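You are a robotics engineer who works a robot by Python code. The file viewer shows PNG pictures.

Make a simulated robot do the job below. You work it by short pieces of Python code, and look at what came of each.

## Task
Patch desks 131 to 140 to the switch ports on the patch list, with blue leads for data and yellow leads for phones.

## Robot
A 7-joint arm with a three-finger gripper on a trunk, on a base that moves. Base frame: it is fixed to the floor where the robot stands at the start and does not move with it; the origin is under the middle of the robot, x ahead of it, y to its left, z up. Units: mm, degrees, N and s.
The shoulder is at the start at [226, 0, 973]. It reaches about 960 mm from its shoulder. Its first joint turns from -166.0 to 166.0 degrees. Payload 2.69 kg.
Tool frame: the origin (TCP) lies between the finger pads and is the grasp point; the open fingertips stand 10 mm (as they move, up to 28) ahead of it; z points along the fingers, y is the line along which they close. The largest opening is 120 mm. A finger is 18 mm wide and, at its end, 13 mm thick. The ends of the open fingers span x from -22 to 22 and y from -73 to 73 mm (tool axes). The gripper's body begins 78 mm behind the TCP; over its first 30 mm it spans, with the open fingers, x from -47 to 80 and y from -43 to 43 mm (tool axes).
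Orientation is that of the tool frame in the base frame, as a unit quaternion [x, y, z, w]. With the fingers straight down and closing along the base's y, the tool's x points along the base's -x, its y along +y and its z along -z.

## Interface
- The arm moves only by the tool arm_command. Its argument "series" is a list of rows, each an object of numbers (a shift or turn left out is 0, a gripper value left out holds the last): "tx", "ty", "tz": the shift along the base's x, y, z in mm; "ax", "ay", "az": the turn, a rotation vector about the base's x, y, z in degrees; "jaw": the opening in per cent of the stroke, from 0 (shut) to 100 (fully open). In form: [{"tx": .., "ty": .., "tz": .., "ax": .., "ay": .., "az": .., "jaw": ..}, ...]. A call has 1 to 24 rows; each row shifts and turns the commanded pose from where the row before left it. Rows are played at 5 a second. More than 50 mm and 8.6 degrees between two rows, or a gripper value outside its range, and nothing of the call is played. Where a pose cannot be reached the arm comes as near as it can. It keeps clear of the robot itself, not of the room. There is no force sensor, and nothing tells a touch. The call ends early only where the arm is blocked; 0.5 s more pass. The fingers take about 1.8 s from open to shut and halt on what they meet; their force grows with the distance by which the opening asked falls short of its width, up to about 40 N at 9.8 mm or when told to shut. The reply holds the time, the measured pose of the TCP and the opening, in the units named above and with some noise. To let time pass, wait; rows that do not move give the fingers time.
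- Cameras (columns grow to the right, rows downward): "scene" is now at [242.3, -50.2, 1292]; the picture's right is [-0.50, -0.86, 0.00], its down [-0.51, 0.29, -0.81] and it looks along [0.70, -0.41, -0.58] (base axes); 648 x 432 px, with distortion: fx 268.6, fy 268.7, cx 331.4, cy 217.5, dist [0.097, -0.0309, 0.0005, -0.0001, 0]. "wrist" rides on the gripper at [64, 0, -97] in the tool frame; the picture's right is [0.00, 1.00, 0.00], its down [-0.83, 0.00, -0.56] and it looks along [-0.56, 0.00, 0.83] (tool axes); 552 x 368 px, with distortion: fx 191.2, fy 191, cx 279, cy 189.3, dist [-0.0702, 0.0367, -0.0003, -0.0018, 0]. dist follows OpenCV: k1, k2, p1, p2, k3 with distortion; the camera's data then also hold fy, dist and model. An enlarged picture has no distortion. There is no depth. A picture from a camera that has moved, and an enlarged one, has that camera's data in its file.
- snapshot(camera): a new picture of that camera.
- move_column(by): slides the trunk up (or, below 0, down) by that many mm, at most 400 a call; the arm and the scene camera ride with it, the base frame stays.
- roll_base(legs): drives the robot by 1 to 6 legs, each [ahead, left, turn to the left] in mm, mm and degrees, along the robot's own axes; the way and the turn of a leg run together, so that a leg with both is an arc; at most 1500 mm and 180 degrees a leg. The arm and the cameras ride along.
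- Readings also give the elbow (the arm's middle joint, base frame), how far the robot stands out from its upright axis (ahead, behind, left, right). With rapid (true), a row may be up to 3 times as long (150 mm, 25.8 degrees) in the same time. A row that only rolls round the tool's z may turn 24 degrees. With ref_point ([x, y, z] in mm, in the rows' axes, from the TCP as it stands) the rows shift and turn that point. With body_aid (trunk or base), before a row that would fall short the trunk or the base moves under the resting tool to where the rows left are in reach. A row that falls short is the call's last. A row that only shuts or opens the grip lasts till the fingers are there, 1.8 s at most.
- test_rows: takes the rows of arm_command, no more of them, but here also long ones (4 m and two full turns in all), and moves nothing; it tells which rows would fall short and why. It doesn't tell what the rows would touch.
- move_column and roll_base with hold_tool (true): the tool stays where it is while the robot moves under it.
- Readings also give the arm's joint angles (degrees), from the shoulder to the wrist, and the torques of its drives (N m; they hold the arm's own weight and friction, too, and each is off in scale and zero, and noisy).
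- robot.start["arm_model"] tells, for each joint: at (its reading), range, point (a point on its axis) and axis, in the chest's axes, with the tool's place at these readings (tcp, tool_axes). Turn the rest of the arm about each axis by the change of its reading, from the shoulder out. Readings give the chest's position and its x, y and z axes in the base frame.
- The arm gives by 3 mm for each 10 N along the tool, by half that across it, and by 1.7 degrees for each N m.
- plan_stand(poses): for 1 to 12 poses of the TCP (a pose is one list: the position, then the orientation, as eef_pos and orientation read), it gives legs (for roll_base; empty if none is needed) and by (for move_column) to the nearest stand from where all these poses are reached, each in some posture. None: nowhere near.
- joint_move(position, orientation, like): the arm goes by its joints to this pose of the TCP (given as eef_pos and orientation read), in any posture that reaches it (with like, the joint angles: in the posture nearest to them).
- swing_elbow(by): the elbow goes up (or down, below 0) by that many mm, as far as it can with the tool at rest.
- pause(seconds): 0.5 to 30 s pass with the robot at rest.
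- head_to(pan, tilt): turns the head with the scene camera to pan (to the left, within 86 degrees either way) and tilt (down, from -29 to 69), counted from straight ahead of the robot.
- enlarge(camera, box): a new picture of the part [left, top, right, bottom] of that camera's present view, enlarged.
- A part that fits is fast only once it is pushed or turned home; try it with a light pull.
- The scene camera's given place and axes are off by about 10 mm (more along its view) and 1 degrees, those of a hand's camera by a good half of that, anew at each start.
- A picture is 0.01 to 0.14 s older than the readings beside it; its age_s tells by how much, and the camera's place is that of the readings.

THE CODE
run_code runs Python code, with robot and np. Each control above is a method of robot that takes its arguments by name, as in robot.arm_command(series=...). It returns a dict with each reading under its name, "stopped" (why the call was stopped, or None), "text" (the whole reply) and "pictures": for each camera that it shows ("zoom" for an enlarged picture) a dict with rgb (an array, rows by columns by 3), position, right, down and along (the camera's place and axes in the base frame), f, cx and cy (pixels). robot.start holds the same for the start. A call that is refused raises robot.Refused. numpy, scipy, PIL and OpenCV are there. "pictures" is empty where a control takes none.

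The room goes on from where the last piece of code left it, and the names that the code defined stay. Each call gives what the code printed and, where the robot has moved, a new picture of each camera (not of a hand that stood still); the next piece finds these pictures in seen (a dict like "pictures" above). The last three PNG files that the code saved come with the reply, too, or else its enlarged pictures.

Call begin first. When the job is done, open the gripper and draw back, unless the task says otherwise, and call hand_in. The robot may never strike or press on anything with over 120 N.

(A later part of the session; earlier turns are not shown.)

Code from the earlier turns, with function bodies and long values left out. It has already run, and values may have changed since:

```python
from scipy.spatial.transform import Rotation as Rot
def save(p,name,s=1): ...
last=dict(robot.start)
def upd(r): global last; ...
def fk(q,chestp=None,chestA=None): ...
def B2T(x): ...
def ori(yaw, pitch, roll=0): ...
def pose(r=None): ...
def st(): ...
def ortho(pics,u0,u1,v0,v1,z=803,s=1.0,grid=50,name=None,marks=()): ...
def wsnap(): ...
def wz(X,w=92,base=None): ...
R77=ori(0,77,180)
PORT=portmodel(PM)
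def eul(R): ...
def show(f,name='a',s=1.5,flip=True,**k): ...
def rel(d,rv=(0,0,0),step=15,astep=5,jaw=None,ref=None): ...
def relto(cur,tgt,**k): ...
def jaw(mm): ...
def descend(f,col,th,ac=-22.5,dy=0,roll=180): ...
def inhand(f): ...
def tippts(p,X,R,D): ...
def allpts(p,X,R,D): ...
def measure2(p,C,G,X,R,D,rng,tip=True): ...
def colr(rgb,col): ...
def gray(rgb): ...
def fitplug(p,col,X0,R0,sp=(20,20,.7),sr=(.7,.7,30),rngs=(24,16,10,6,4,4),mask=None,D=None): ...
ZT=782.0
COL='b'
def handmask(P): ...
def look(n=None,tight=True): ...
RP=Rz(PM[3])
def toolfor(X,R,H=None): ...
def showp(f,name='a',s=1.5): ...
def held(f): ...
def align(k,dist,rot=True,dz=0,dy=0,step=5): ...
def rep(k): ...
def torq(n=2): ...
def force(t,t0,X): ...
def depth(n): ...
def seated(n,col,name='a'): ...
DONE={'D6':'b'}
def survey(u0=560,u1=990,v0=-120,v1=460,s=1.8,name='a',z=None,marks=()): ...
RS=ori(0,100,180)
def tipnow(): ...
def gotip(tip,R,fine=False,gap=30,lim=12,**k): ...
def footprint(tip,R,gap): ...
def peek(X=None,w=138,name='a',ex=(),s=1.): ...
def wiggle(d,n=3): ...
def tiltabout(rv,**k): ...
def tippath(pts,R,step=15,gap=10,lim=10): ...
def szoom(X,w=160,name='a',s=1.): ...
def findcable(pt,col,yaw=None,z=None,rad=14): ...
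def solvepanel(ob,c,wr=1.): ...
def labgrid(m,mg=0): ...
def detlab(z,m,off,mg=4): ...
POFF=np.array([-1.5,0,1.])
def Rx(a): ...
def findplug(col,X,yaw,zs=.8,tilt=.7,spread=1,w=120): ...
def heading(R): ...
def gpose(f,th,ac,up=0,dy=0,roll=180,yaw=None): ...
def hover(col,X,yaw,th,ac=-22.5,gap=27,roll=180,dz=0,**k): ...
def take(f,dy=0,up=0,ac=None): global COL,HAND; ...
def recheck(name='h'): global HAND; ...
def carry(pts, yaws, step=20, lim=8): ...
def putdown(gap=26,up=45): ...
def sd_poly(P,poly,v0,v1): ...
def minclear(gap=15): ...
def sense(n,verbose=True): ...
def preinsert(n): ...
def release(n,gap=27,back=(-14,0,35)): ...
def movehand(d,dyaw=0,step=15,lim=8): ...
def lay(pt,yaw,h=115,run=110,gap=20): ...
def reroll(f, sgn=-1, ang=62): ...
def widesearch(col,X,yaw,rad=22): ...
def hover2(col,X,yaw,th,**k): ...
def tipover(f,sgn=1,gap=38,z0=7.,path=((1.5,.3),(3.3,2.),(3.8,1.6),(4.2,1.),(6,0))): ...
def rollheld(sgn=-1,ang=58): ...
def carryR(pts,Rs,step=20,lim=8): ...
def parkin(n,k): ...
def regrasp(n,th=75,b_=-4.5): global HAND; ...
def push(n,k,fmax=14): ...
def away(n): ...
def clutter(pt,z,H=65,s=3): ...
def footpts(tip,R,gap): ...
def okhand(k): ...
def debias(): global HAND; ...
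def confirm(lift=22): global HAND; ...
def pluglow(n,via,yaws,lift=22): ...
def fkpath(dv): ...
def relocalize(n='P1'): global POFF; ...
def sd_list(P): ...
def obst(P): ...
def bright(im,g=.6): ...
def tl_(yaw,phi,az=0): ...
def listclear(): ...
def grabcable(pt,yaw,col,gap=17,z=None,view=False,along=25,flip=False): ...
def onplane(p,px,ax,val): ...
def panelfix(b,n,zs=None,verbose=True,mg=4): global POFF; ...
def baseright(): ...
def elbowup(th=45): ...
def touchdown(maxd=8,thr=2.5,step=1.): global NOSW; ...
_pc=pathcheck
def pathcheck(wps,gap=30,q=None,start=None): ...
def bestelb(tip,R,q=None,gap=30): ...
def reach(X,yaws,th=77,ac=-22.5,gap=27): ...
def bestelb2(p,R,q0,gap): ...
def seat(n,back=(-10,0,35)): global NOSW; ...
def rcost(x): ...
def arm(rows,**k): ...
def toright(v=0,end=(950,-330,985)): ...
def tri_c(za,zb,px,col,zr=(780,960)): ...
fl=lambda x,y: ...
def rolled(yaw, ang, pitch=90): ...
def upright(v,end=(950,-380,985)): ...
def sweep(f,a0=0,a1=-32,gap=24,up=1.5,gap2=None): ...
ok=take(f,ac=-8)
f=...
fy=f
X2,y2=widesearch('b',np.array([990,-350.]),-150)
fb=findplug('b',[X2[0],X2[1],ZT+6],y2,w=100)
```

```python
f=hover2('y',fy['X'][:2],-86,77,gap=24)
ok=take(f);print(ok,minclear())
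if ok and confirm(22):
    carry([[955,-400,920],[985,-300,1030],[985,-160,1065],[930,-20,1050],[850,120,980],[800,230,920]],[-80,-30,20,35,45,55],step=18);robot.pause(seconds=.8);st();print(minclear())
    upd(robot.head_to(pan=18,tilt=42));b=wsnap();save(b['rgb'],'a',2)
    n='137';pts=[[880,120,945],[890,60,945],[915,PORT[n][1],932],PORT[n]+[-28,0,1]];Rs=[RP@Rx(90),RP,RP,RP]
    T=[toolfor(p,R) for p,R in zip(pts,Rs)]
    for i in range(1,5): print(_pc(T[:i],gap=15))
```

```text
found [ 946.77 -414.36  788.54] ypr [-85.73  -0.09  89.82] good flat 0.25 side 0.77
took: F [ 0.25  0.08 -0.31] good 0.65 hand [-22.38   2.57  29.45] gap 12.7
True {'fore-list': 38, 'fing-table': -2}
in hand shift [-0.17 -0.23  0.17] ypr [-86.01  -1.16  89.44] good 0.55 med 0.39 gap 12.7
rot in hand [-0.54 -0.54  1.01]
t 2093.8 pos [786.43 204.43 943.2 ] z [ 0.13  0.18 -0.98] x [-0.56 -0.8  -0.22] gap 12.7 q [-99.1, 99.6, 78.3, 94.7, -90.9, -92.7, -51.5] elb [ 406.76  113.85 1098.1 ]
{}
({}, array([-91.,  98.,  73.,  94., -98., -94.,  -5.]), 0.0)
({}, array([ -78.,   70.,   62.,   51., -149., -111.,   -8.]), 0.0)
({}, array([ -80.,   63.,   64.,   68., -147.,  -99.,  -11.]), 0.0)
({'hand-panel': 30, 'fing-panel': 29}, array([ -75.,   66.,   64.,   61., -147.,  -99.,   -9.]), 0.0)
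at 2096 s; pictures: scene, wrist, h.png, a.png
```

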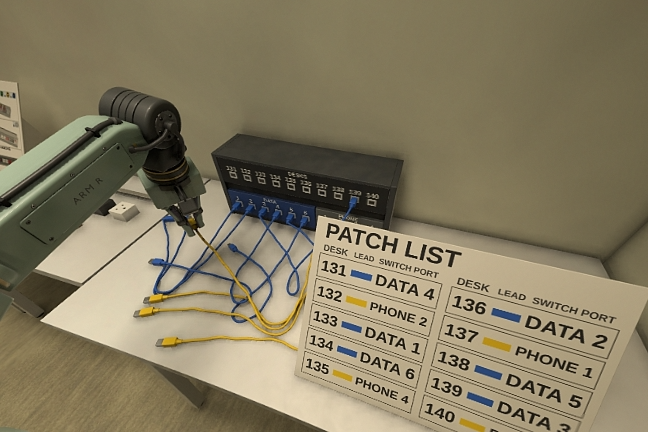

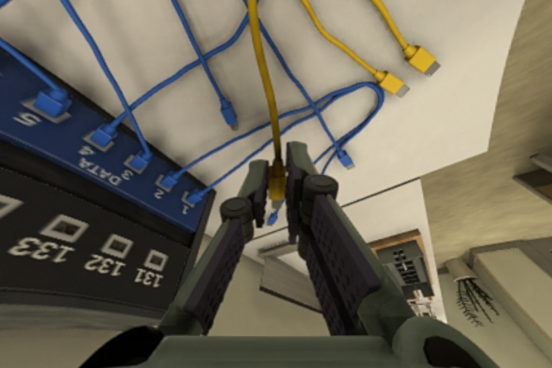

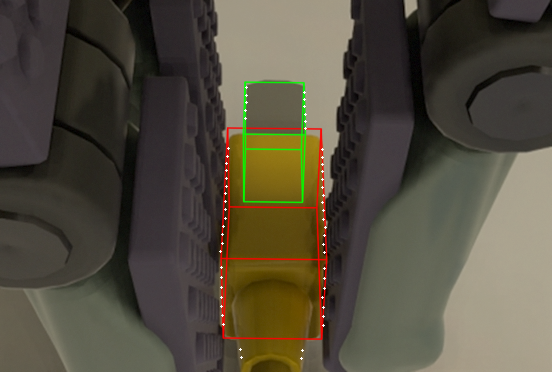

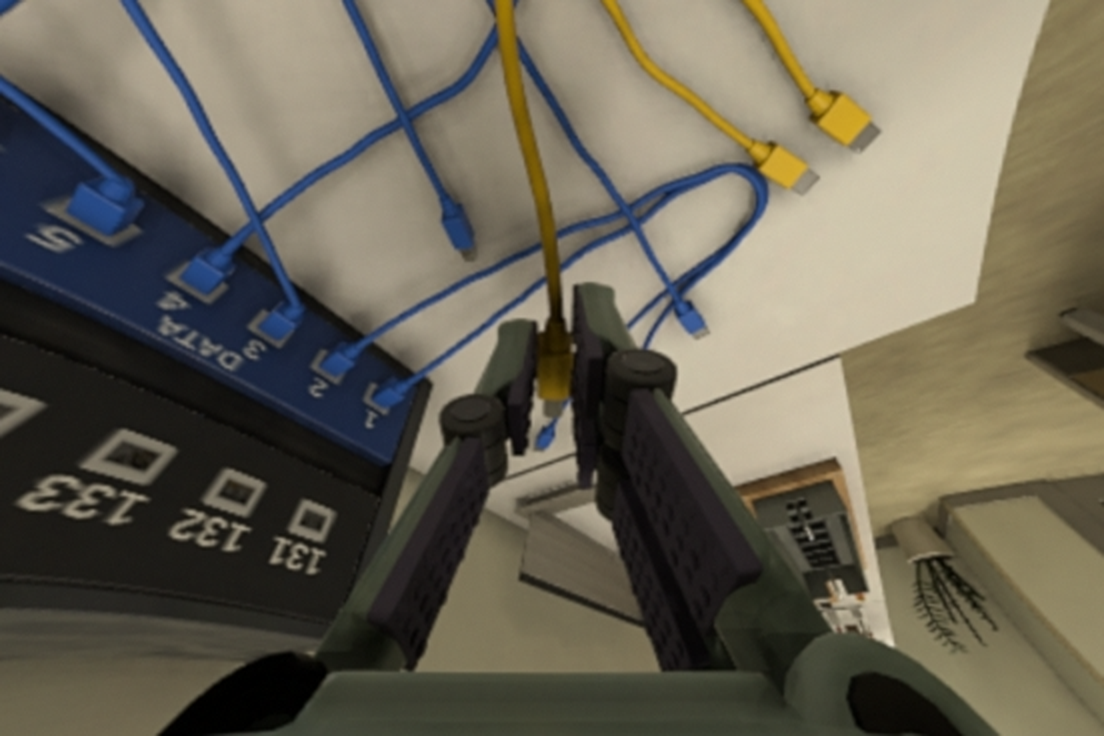

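```python
carryR(pts[:3],Rs[:3]);st();print(minclear())
carryR(pts[3:],Rs[3:]);print(minclear());k=recheck()
NOSW=True
try:
    k=preinsert(n);print(minclear())
finally: NOSW=False
```

```text
t 2104.0 pos [887.87   7.48 933.9 ] z [ 0.22 -0.97 -0.  ] x [-0.97 -0.22  0.  ] gap 12.7 q [-80.0, 62.8, 63.5, 68.1, -146.1, -98.9, -11.6] elb [516.86  76.77 885.5 ]
{}
{'wrist-panel': 40, 'hand-panel': 28, 'fing-panel': 27}
in hand shift [-0.21 -0.06  0.41] ypr [ 0.8  -1.44 -0.02] good 0.38 med 0.80 gap 12.7
rot in hand [ 0.   -1.4   0.63]
137 front-port [-29.53   0.74   4.65] ypr [ 0.08 -0.03  0.  ]
137 front-port [-16.28  -0.35  -0.09] ypr [0.06 0.05 0.05]
{'fore-panel': 39, 'wrist-panel': 27, 'hand-panel': 15, 'fing-panel': 13}
at 2108 s; pictures: scene, wrist, h.png, p.png
```

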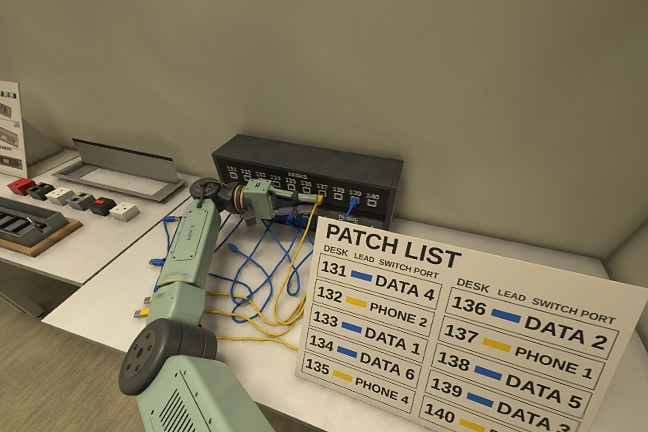

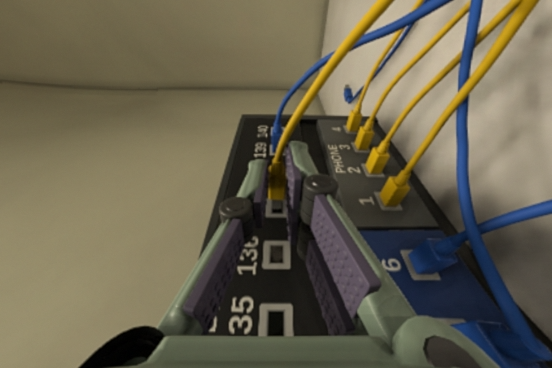

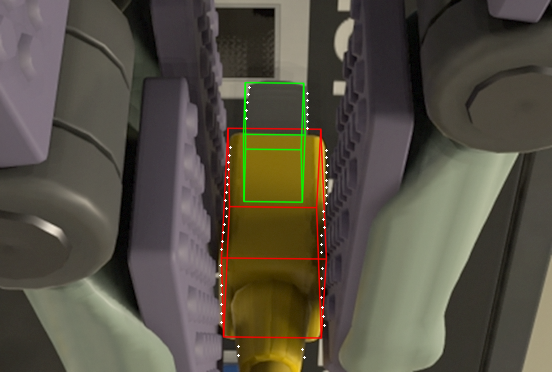

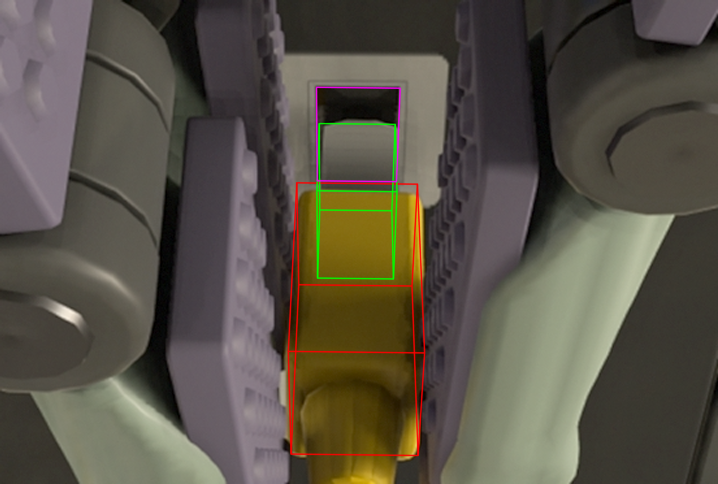

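```python
def releaseH(n):
    jaw(26);R=pose()[1];rel(-R[:,2]*32+[-8,0,0],step=10);robot.pause(seconds=.5);DONE[n]=COL;return seated(n,COL,'s')
NOSW=True
try:
    ok=push(n,k);print(ok,minclear())
    if ok: releaseH(n)
finally: NOSW=False
```

```text
in [-7.65  0.72 -0.44] F [ 2.19 -0.48  0.56]
home [-0.41  0.86 -0.34] F [12.64 -1.07  1.6 ]
pull [-2.73 -0.95 -0.03] [-0.28  0.7  -0.42]
True {'fore-panel': 24, 'wrist-panel': 12, 'hand-panel': 0, 'fing-panel': -1}
137 seated: front-port [ 0.07  0.11 -0.19] good 0.30
at 2123 s; pictures: scene, wrist, s.png
```

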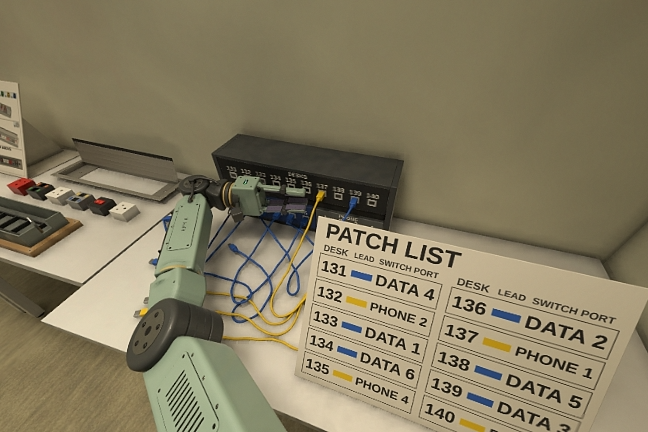

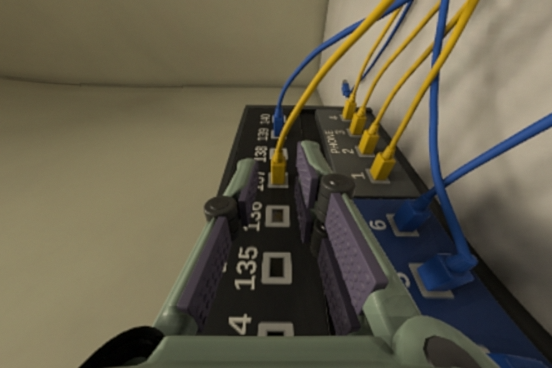

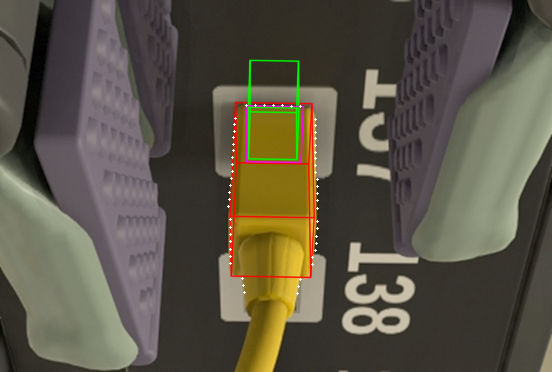

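```python
def leaveH(n):
    v=PORT[n][1];Rh=pose()[1];Rm=Rot.from_rotvec([-45,0,0],degrees=True).as_matrix()@R77
    tippath([[925,v+60,950],[915,v+70,985],[905,v+70,1020]],[Rh,Rm,R77],step=25,gap=26,lim=4)
print(pose()[1][:,2],(Rot.from_rotvec([-45,0,0],degrees=True).as_matrix()@R77)[:,2])
leaveH('137');st()
tippath([[925,-100,1065],[935,-220,1060],[950,-330,985]],[ori(-30,85,180),ori(-70,88,180),ori(-100,102,180)],step=30,gap=30,lim=6);jaw(120);p=survey(780,1110,-520,-120,s=2.4)
```

```text
[ 0.22 -0.97  0.  ] [ 0.22 -0.69 -0.69]
t 2128.3 pos [ 897.25   49.   1044.7 ] z [ 0.22  0.   -0.97] x [-0.97  0.   -0.22] gap 26.4 q [-82.2, 108.0, 72.1, 89.0, -105.5, -94.7, -11.9] elb [ 505.6    88.52 1157.3 ]
at 2138 s; pictures: scene, wrist, a.png
```

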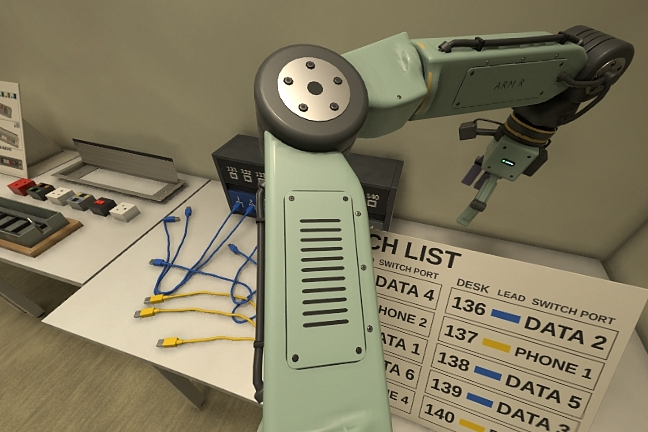

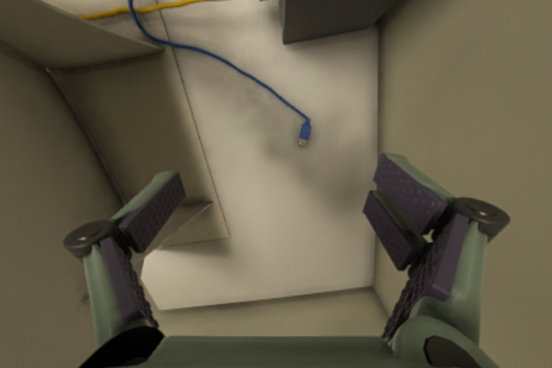

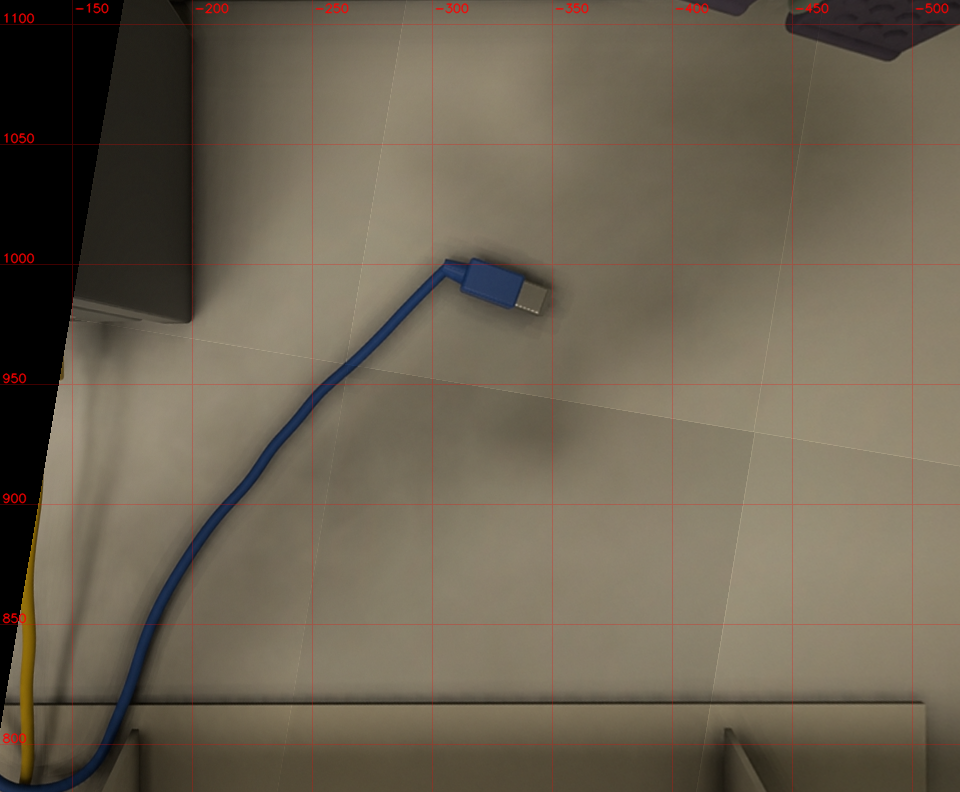

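```python
jaw(30);tippath([[990,-335,900]],[ori(-108,87,180)],step=25,gap=30)
f=hover2('b',[987,-336],-108,87);print(minclear())
if f['good']>.55 and not f['side']:
    ok=take(f);print(ok,minclear())
    if ok and confirm(22):
        carry([[985,-345,900],[985,-300,1020],[975,-160,1050],[920,-20,1045],[860,90,1000]],[-100,-30,15,25,30],step=18);robot.pause(seconds=.8);st();print(minclear())
        b=wsnap();save(b['rgb'],'a',2)
```

```text
found [ 990.09 -336.04  787.86] ypr [-110.1    -0.32    0.32] good flat 0.83 side 0.26
{'hand-panel': 15, 'fing-table': 33}
took: F [-0.58 -0.48 -0.53] good 0.76 hand [-22.77   2.13  22.31] gap 14.9
True {'hand-panel': 16, 'fing-table': 0}
in hand shift [-0.2   0.06 -0.31] ypr [-110.05   -1.11    0.22] good 0.28 med 0.17 gap 14.9
rot in hand [ 0.01 -0.34 -0.02]
t 2167.2 pos [ 840.16   74.17 1019.7 ] z [ 0.03  0.01 -1.  ] x [-0.86 -0.5  -0.03] gap 14.9 q [-86.0, 108.8, 75.2, 90.3, -108.4, -102.1, -39.1] elb [ 485.77   93.06 1154.  ]
{}
at 2168 s; pictures: scene, wrist, h.png, a.png
```

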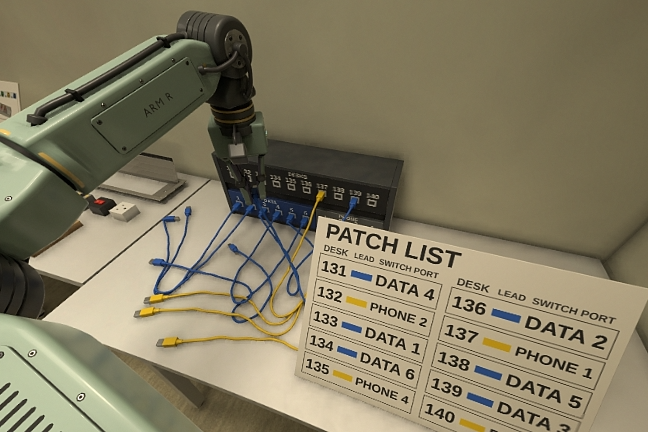

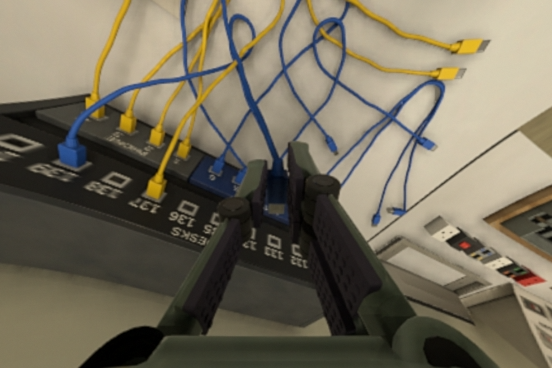

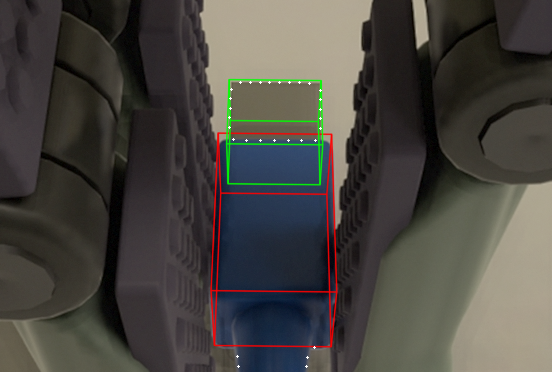

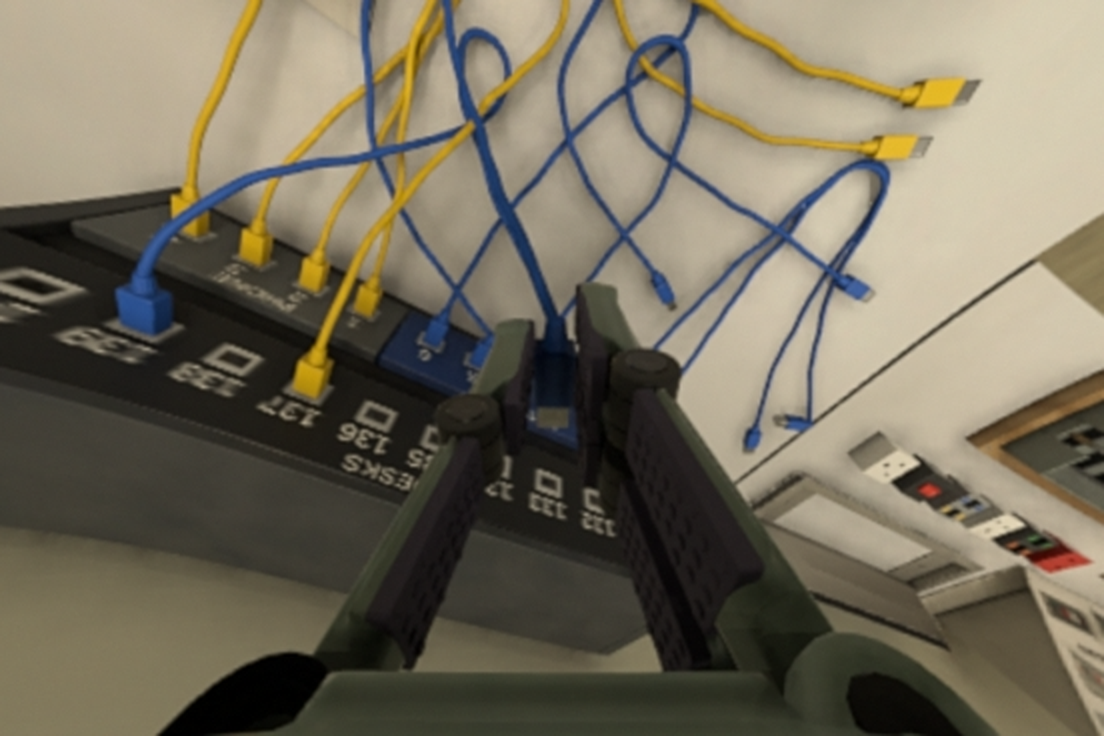

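```python
n='138';carry([[925,-10,1005],PORT[n]+[-28,0,60],PORT[n]+[-27,0,1]],[10,0,0],lim=3);print(minclear())
k=recheck();print(seat(n,back=(-10,0,35)),DONE)
```

```text
{'hand-list': 45, 'fing-panel': 27}
in hand shift [-0.17 -0.21 -0.28] ypr [-0.84 -1.05 -0.07] good 0.30 med 0.42 gap 14.9
rot in hand [-0.32 -0.95 -1.02]
138 front-port [-28.21  -0.43  -0.42] ypr [ 0.09 -0.09  0.24]
138 front-port [-18.03   0.33  -0.27] ypr [ 0.04 -0.01  0.24]
{'fing-panel': 16}
in [-7.09  0.38  0.49] F [ 2.85 -1.89 -0.03]
home [0.03 0.36 0.54] F [12.2  -0.73 -0.38]
pull [-5.47 -1.59  0.48] [-0.05  0.42  0.42]
138 seated: front-port [-0.21  0.19  0.1 ] good 0.51
{'fing-panel': 8}
True {'D6': 'b', 'P4': 'y', 'P3': 'y', 'D2': 'b', 'D1': 'b', 'D4': 'b', 'P2': 'y', 'P1': 'y', 'D5': 'b', '139': 'b', 'D3': 'b', '137': 'y', '138': 'b'}
at 2191 s; pictures: scene, wrist, h.png, p.png, s.png
```

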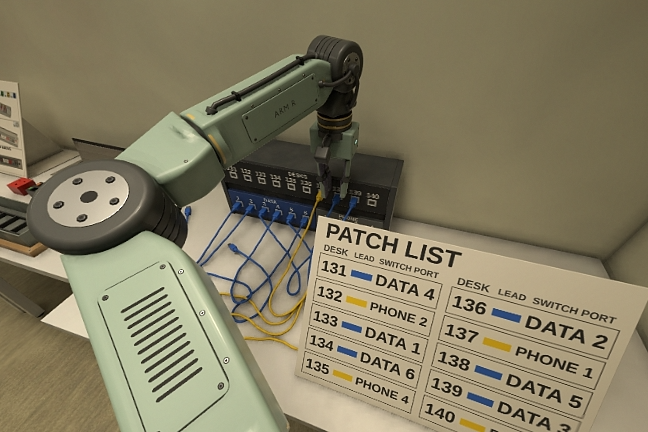

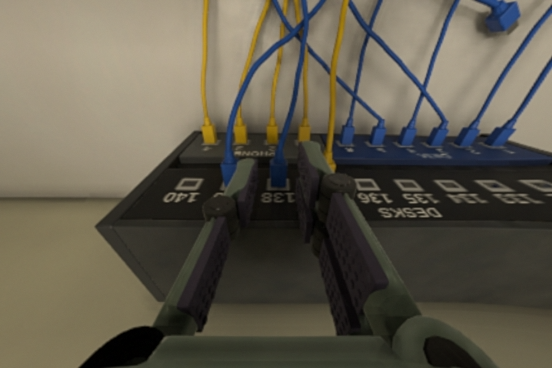

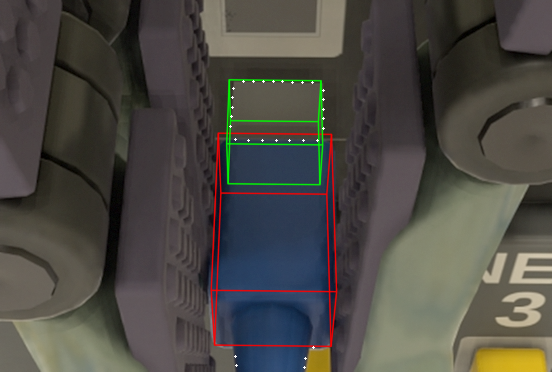

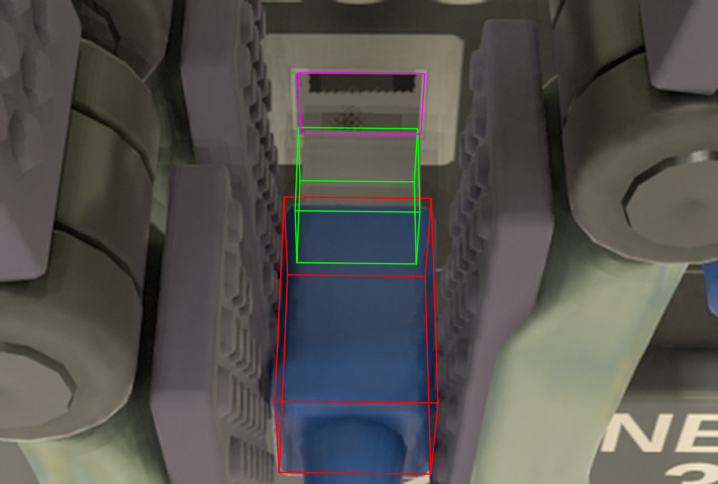

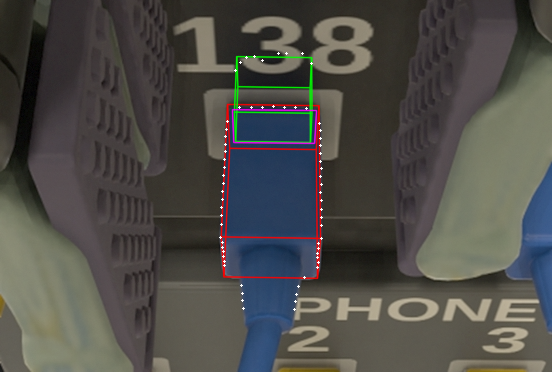

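```python
tippath([[935,-59,1010],[880,-60,1130]],[ori(0,85,180),tl_(0,22)],step=30,gap=30,lim=5)
upd(robot.roll_base(legs=[[-60,260,0]]));robot.pause(seconds=.5);print(B2T(fk(last['joint angles'])[2])[1])
upd(robot.head_to(pan=15,tilt=48))
gotip([770,200,1000],RS,jaw=100,gap=120);relocalize();print(POFF);p=survey(560,990,-160,460,s=1.7);save(p[0]['rgb'][::-1,::-1],'b',2)
```

```text
[ 367.37   18.4  1033.3 ]
panel d [-1.13  0.35  2.84 -0.17 -0.28  0.09] ['LD6', 'LP1', 'LP1', '132', '133', '134', '135', '136', 'LD2', 'LD3', 'LD4', 'LD5', 'LD6', 'LP1'] err 0.21 0.09
[-1.13  0.35  2.84]
at 2200 s; pictures: scene, wrist, a.png, b.png
```

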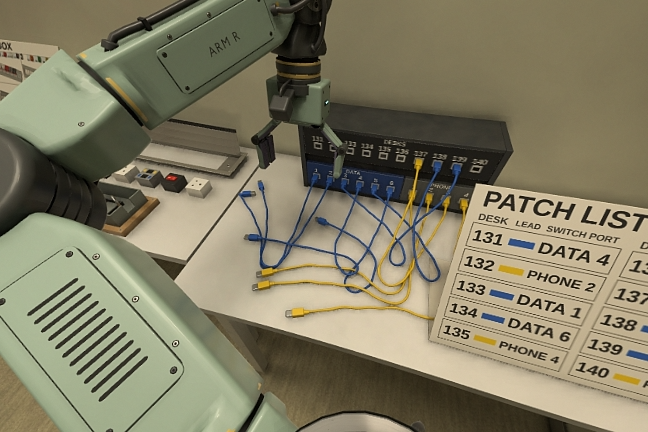

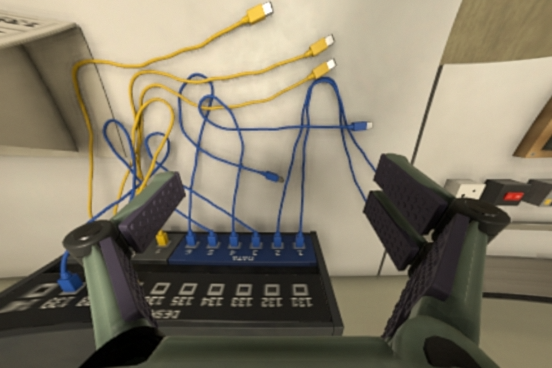

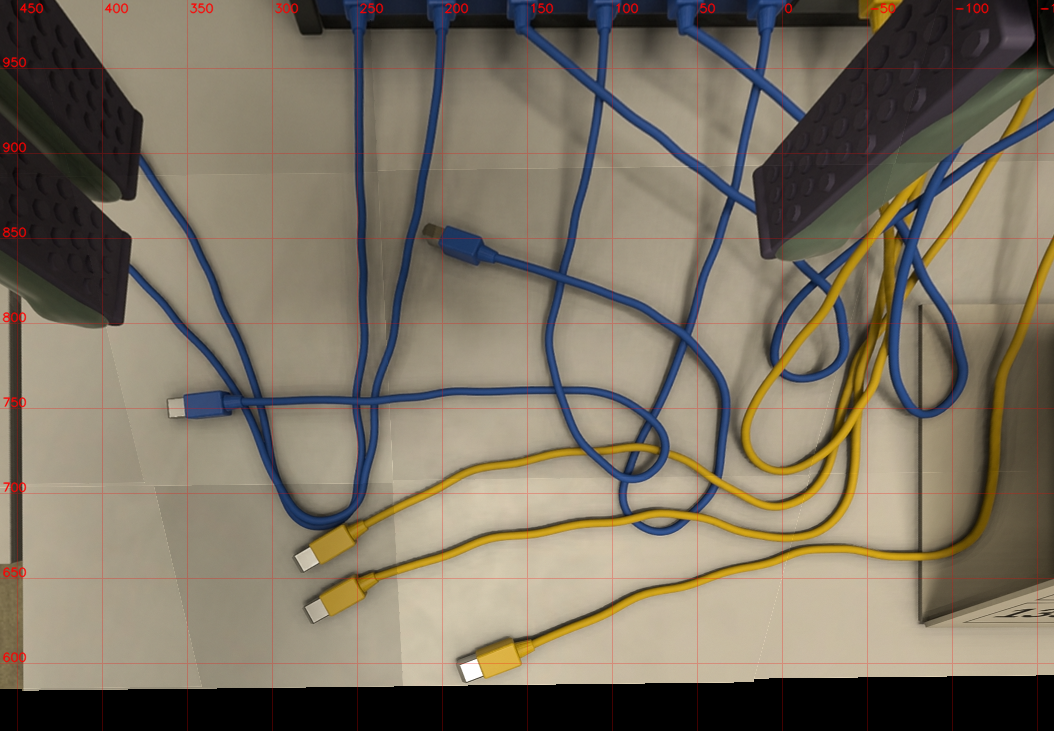

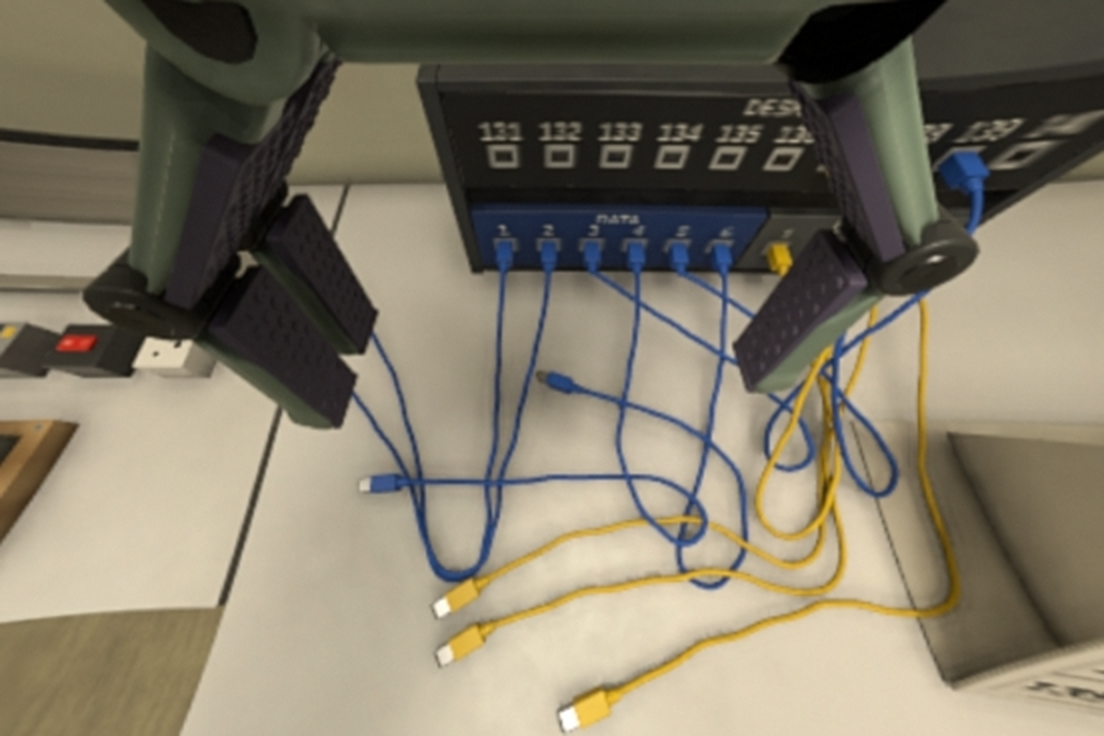

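```python
gotip([735,275,870],RS,gap=120);robot.pause(seconds=.6);b=wsnap();ps=[b]+[wz([u_,275,ZT+4],150,base=b) for u_ in(700,760)]
im=ortho(ps,660,800,215,345,z=ZT+5,s=6,name='a')
gotip([880,375,900],RS,gap=120);robot.pause(seconds=.6)
for X,y in(([950,410],12),([897,420],-70)):
    X2,y2=widesearch('b',np.array(X,float),y);g=findplug('b',[X2[0],X2[1],ZT+6],y2,w=100)
b=wsnap();ortho([b,wz([900,400,ZT],170,base=b)],800,990,310,470,z=ZT+6,s=4.5,name='b')
```

```text
found [944.66 411.83 787.8 ] ypr [34.97 -0.12 -0.3 ] good flat 0.56 side 0.34
found [896.05 417.4  788.7 ] ypr [-67.37   0.11  90.39] good flat 0.36 side 0.62
at 2204 s; pictures: scene, wrist, a.png, b.png
```

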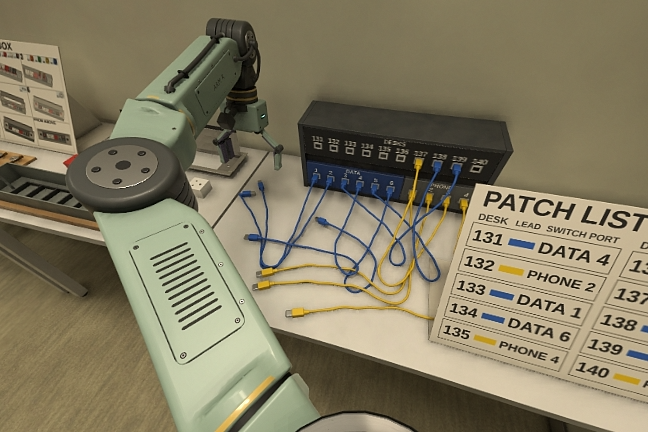

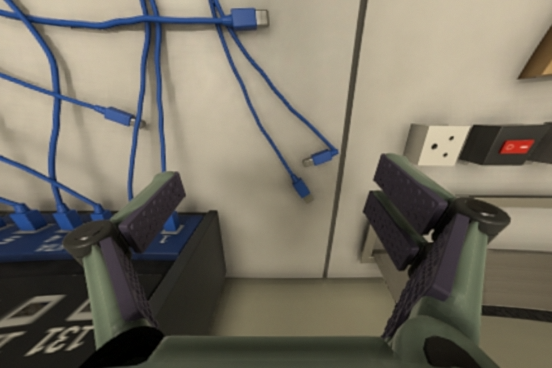

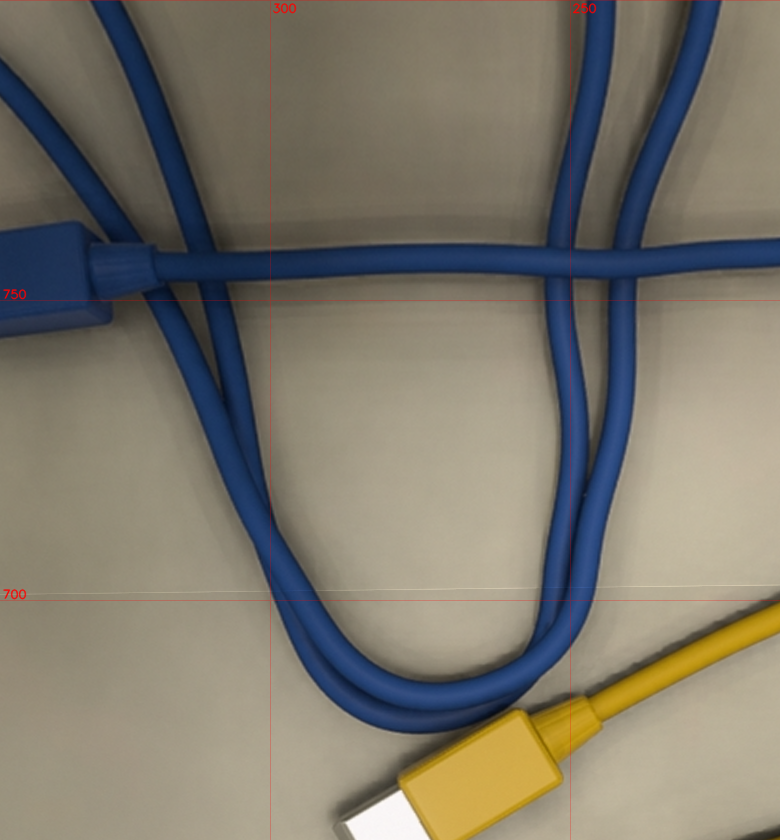

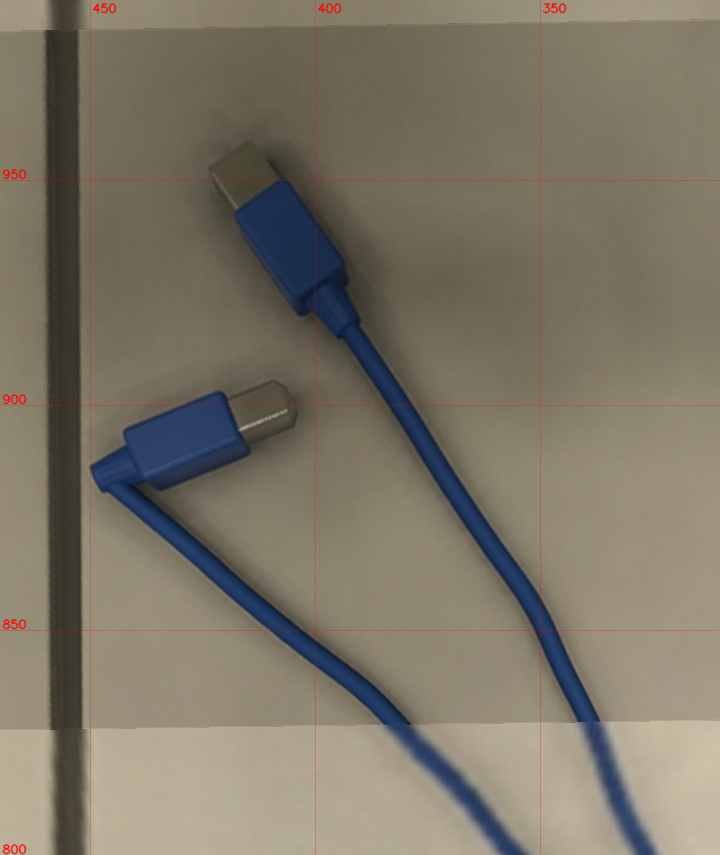

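```python
jaw(30);tippath([[790,350,900]],[ori(92,90,180)],step=30,gap=30)
f=hover2('b',[752,350],93,90,ac=-9,gap=25,tilt=3,zs=2);print(minclear())
```

```text
found [750.39 346.95 787.97] ypr [95.2   6.27 -0.79] good flat 0.75 side 0.35
{'fing-table': 30}
at 2212 s; pictures: scene, wrist, h.png
```

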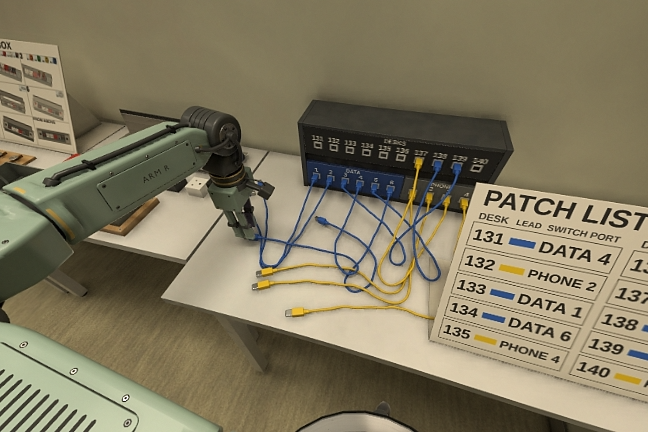

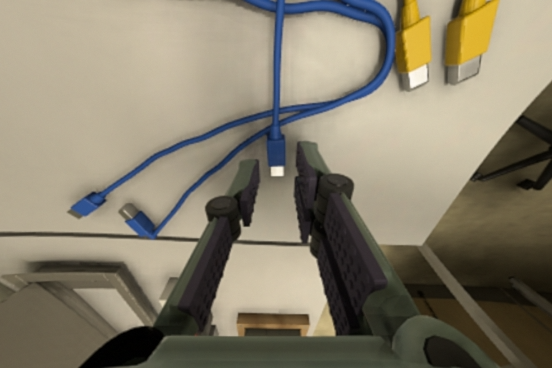

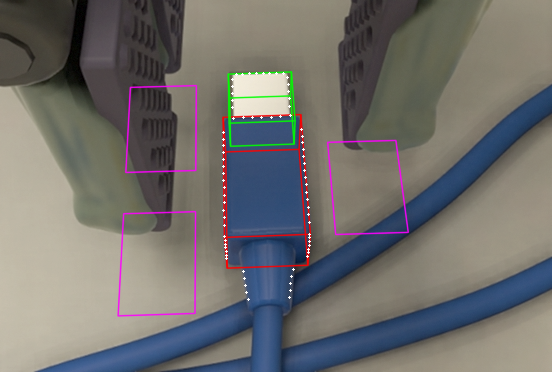

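```python
ok=take(f,ac=-6,up=2);print(ok)
if ok:
    rel([0,3,25],step=8);robot.pause(seconds=.5);peek(w=200,name='b')
    movehand([55,-10,15],-20);movehand([50,-25,0],-15);t=tipnow()[0];print(t);movehand([0,0,ZT+12-t[2]],0,step=10);putdown(gap=25,up=45)
    tippath([[850,380,900]],RS,step=30,gap=30);jaw(120);p=survey(660,990,100,460,s=2.4)
```

```text
took: F [ 0.17 -0.02  0.33] good 0.75 hand [-6.88  2.84 23.4 ] gap 15.0
True
[855.41 306.65 827.35]
touch after 9.0 F [ 0.03 -0.26 -4.25] tip [854.6  306.77 785.36]
at 2236 s; pictures: scene, wrist, b.png, a.png
```

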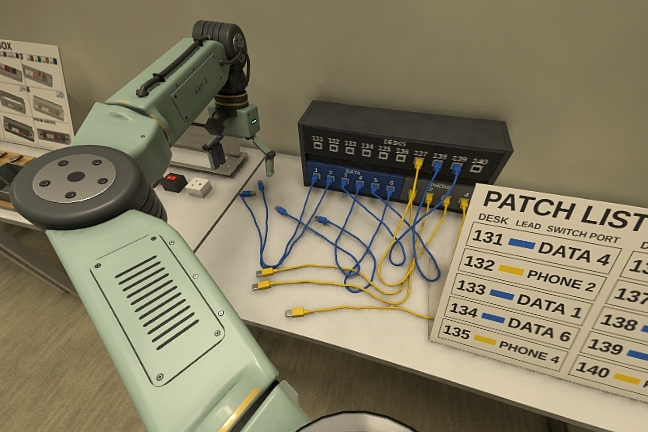

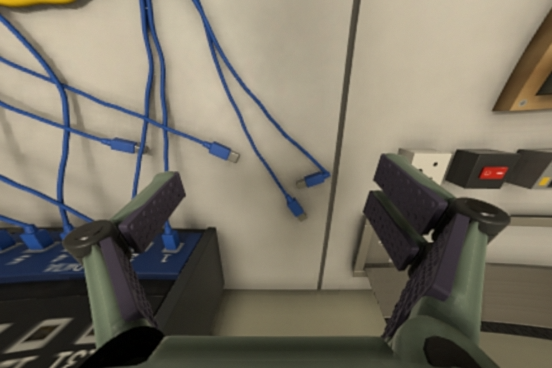

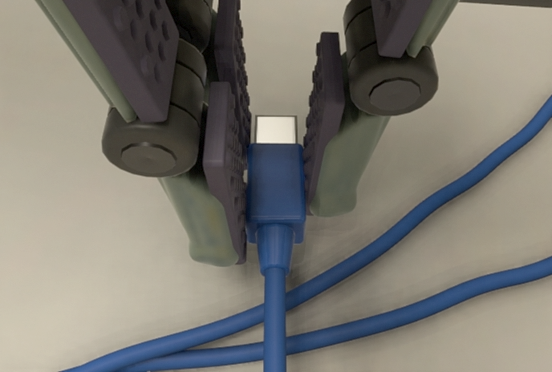

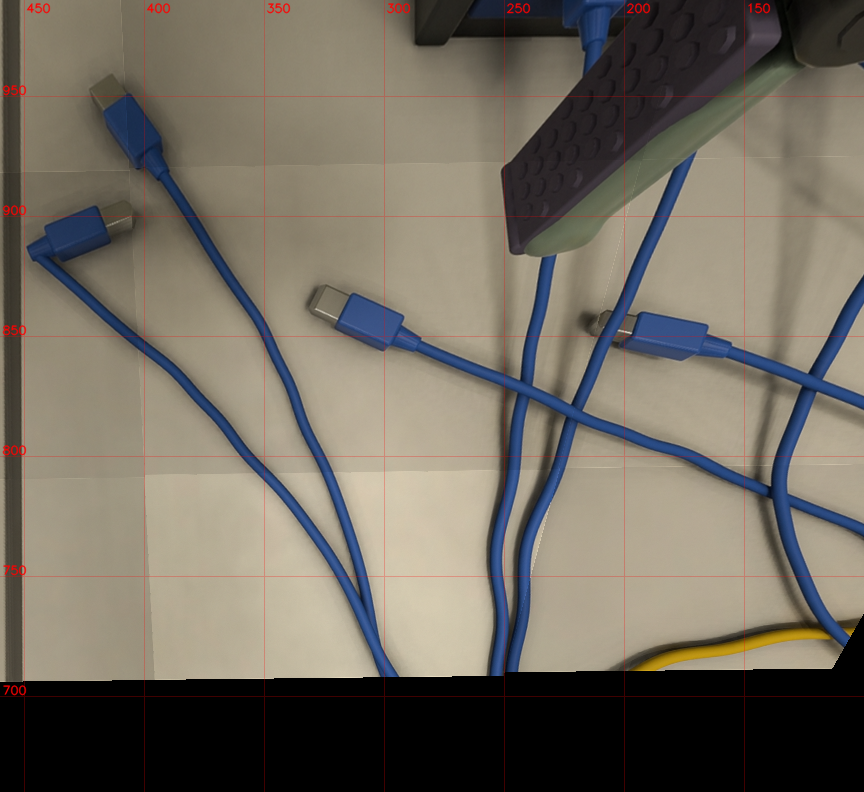

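```python
print(reach([896,417],[-30,-67],gap=24))
jaw(24);tippath([[880,430,900]],[ori(-67,77,180)],step=30,gap=30)
f=hover2('b',[896,417],-67,77,gap=24);print(minclear())
```

```text
(0.0, array([-68.,  88.,  84.,  49., -98., -92.,  86.]), (286, array([ -65.,  103.,  119.,   49., -133.,  -78.,   92.]), {'fing-table': -1}, np.float64(0.0)))
found [899.37 417.77 788.53] ypr [-67.87  -0.07  90.52] good flat 0.28 side 0.72
{'fing-table': 31}
at 2243 s; pictures: scene, wrist, h.png
```

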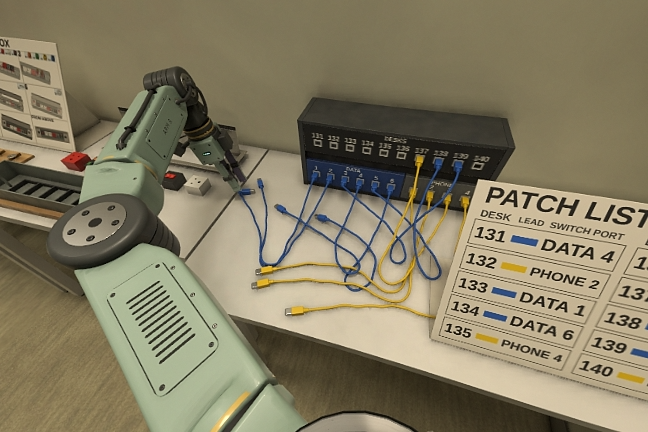

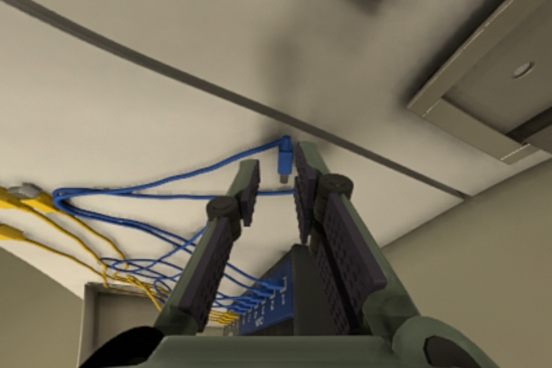

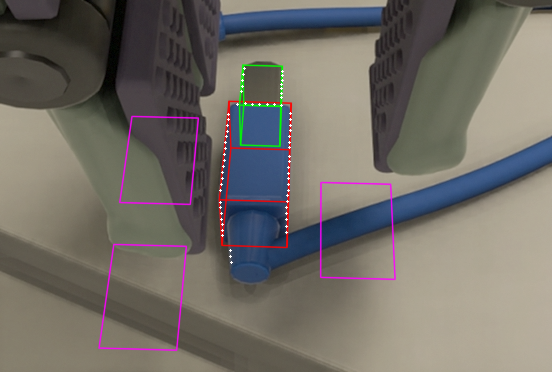

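```python
ok=take(f,ac=-6.5);print(ok)
if ok:
    rel([0,0,25],step=8);carry([[925,390,ZT+40],[943,340,ZT+32],[943,340,ZT+13]],[-35,-8,-8],step=12);putdown(gap=24,up=35)
    f=hover2('b',[943,340],-8,77,gap=24);print(minclear())
```

```text
took: F [-0.03 -0.03  0.09] good 0.65 hand [-6.9   1.61 25.83] gap 12.7
True
touch after 9.0 F [ 0.37  0.19 -3.59] tip [934.99 340.81 786.26]
found [956.32 345.85 788.6 ] ypr [ 2.78 -0.04 89.63] good flat 0.19 side 0.30
retry at [956.87 346.38] 4.46351527820886
found [955.94 348.74 788.37] ypr [ 7.08 -0.11 89.9 ] good flat 0.25 side 0.72
{'hand-panel': 34, 'fing-table': 29}
at 2266 s; pictures: scene, wrist, h.png
```

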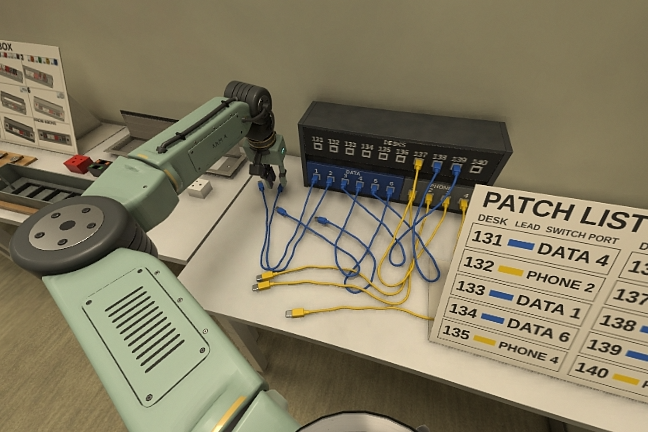

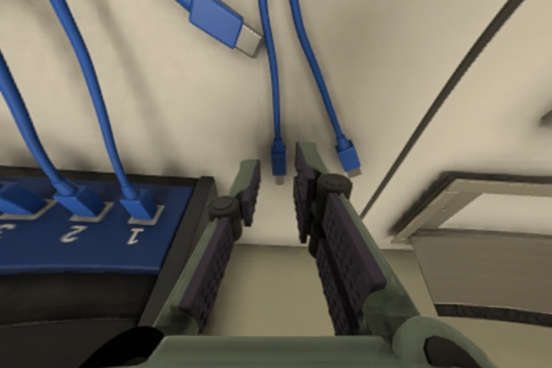

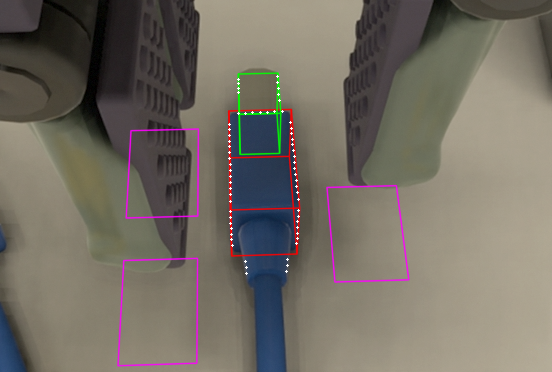

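```python
def toH(n,via):
    v=PORT[n][1];pts=list(via)+[[895,v+40,945],[918,v,932],PORT[n]+[-28,0,-2]];Rs=[RP@Rx(90)]*len(via)+[RP]*3
    carryR(pts[:-1],Rs[:-1]);print(minclear());carryR(pts[-1:],Rs[-1:]);print(minclear());return recheck()
def seatH(n):
    global NOSW
    NOSW=True
    try:
        k=preinsert(n);print(minclear());ok=push(n,k);print(minclear())
        if ok: releaseH(n)
        return ok
    finally: NOSW=False
ok=take(f);print(ok)
if ok and confirm(22):
    k=toH('136',[[925,345,900],[895,250,950],[890,130,950]]);st()
```

```text
took: F [-0.36 -0.01  0.57] good 0.64 hand [-22.4    2.47  29.05] gap 12.7
True
in hand shift [ 0.44 -0.44  0.2 ] ypr [ 6.94 -1.57 88.8 ] good 0.50 med 0.51 gap 12.7
rot in hand [-0.88 -0.57  1.38]
{'upper-table': 37, 'fore-table': 26}
{'upper-table': 26, 'fore-table': 29, 'wrist-panel': 40, 'hand-panel': 28, 'fing-panel': 29}
in hand shift [ 0.01 -0.07  0.13] ypr [ 0.74 -0.81 -0.04] good 0.39 med 0.90 gap 12.7
rot in hand [-0.17 -0.99  0.8 ]
t 2282.7 pos [918.06  48.57 930.  ] z [ 0.22 -0.98 -0.01] x [-0.98 -0.22  0.  ] gap 12.7 q [-68.2, 58.3, 69.5, 86.3, -139.5, -71.0, -16.5] elb [517.72 295.23 854.6 ]
at 2283 s; pictures: scene, wrist, h.png
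```

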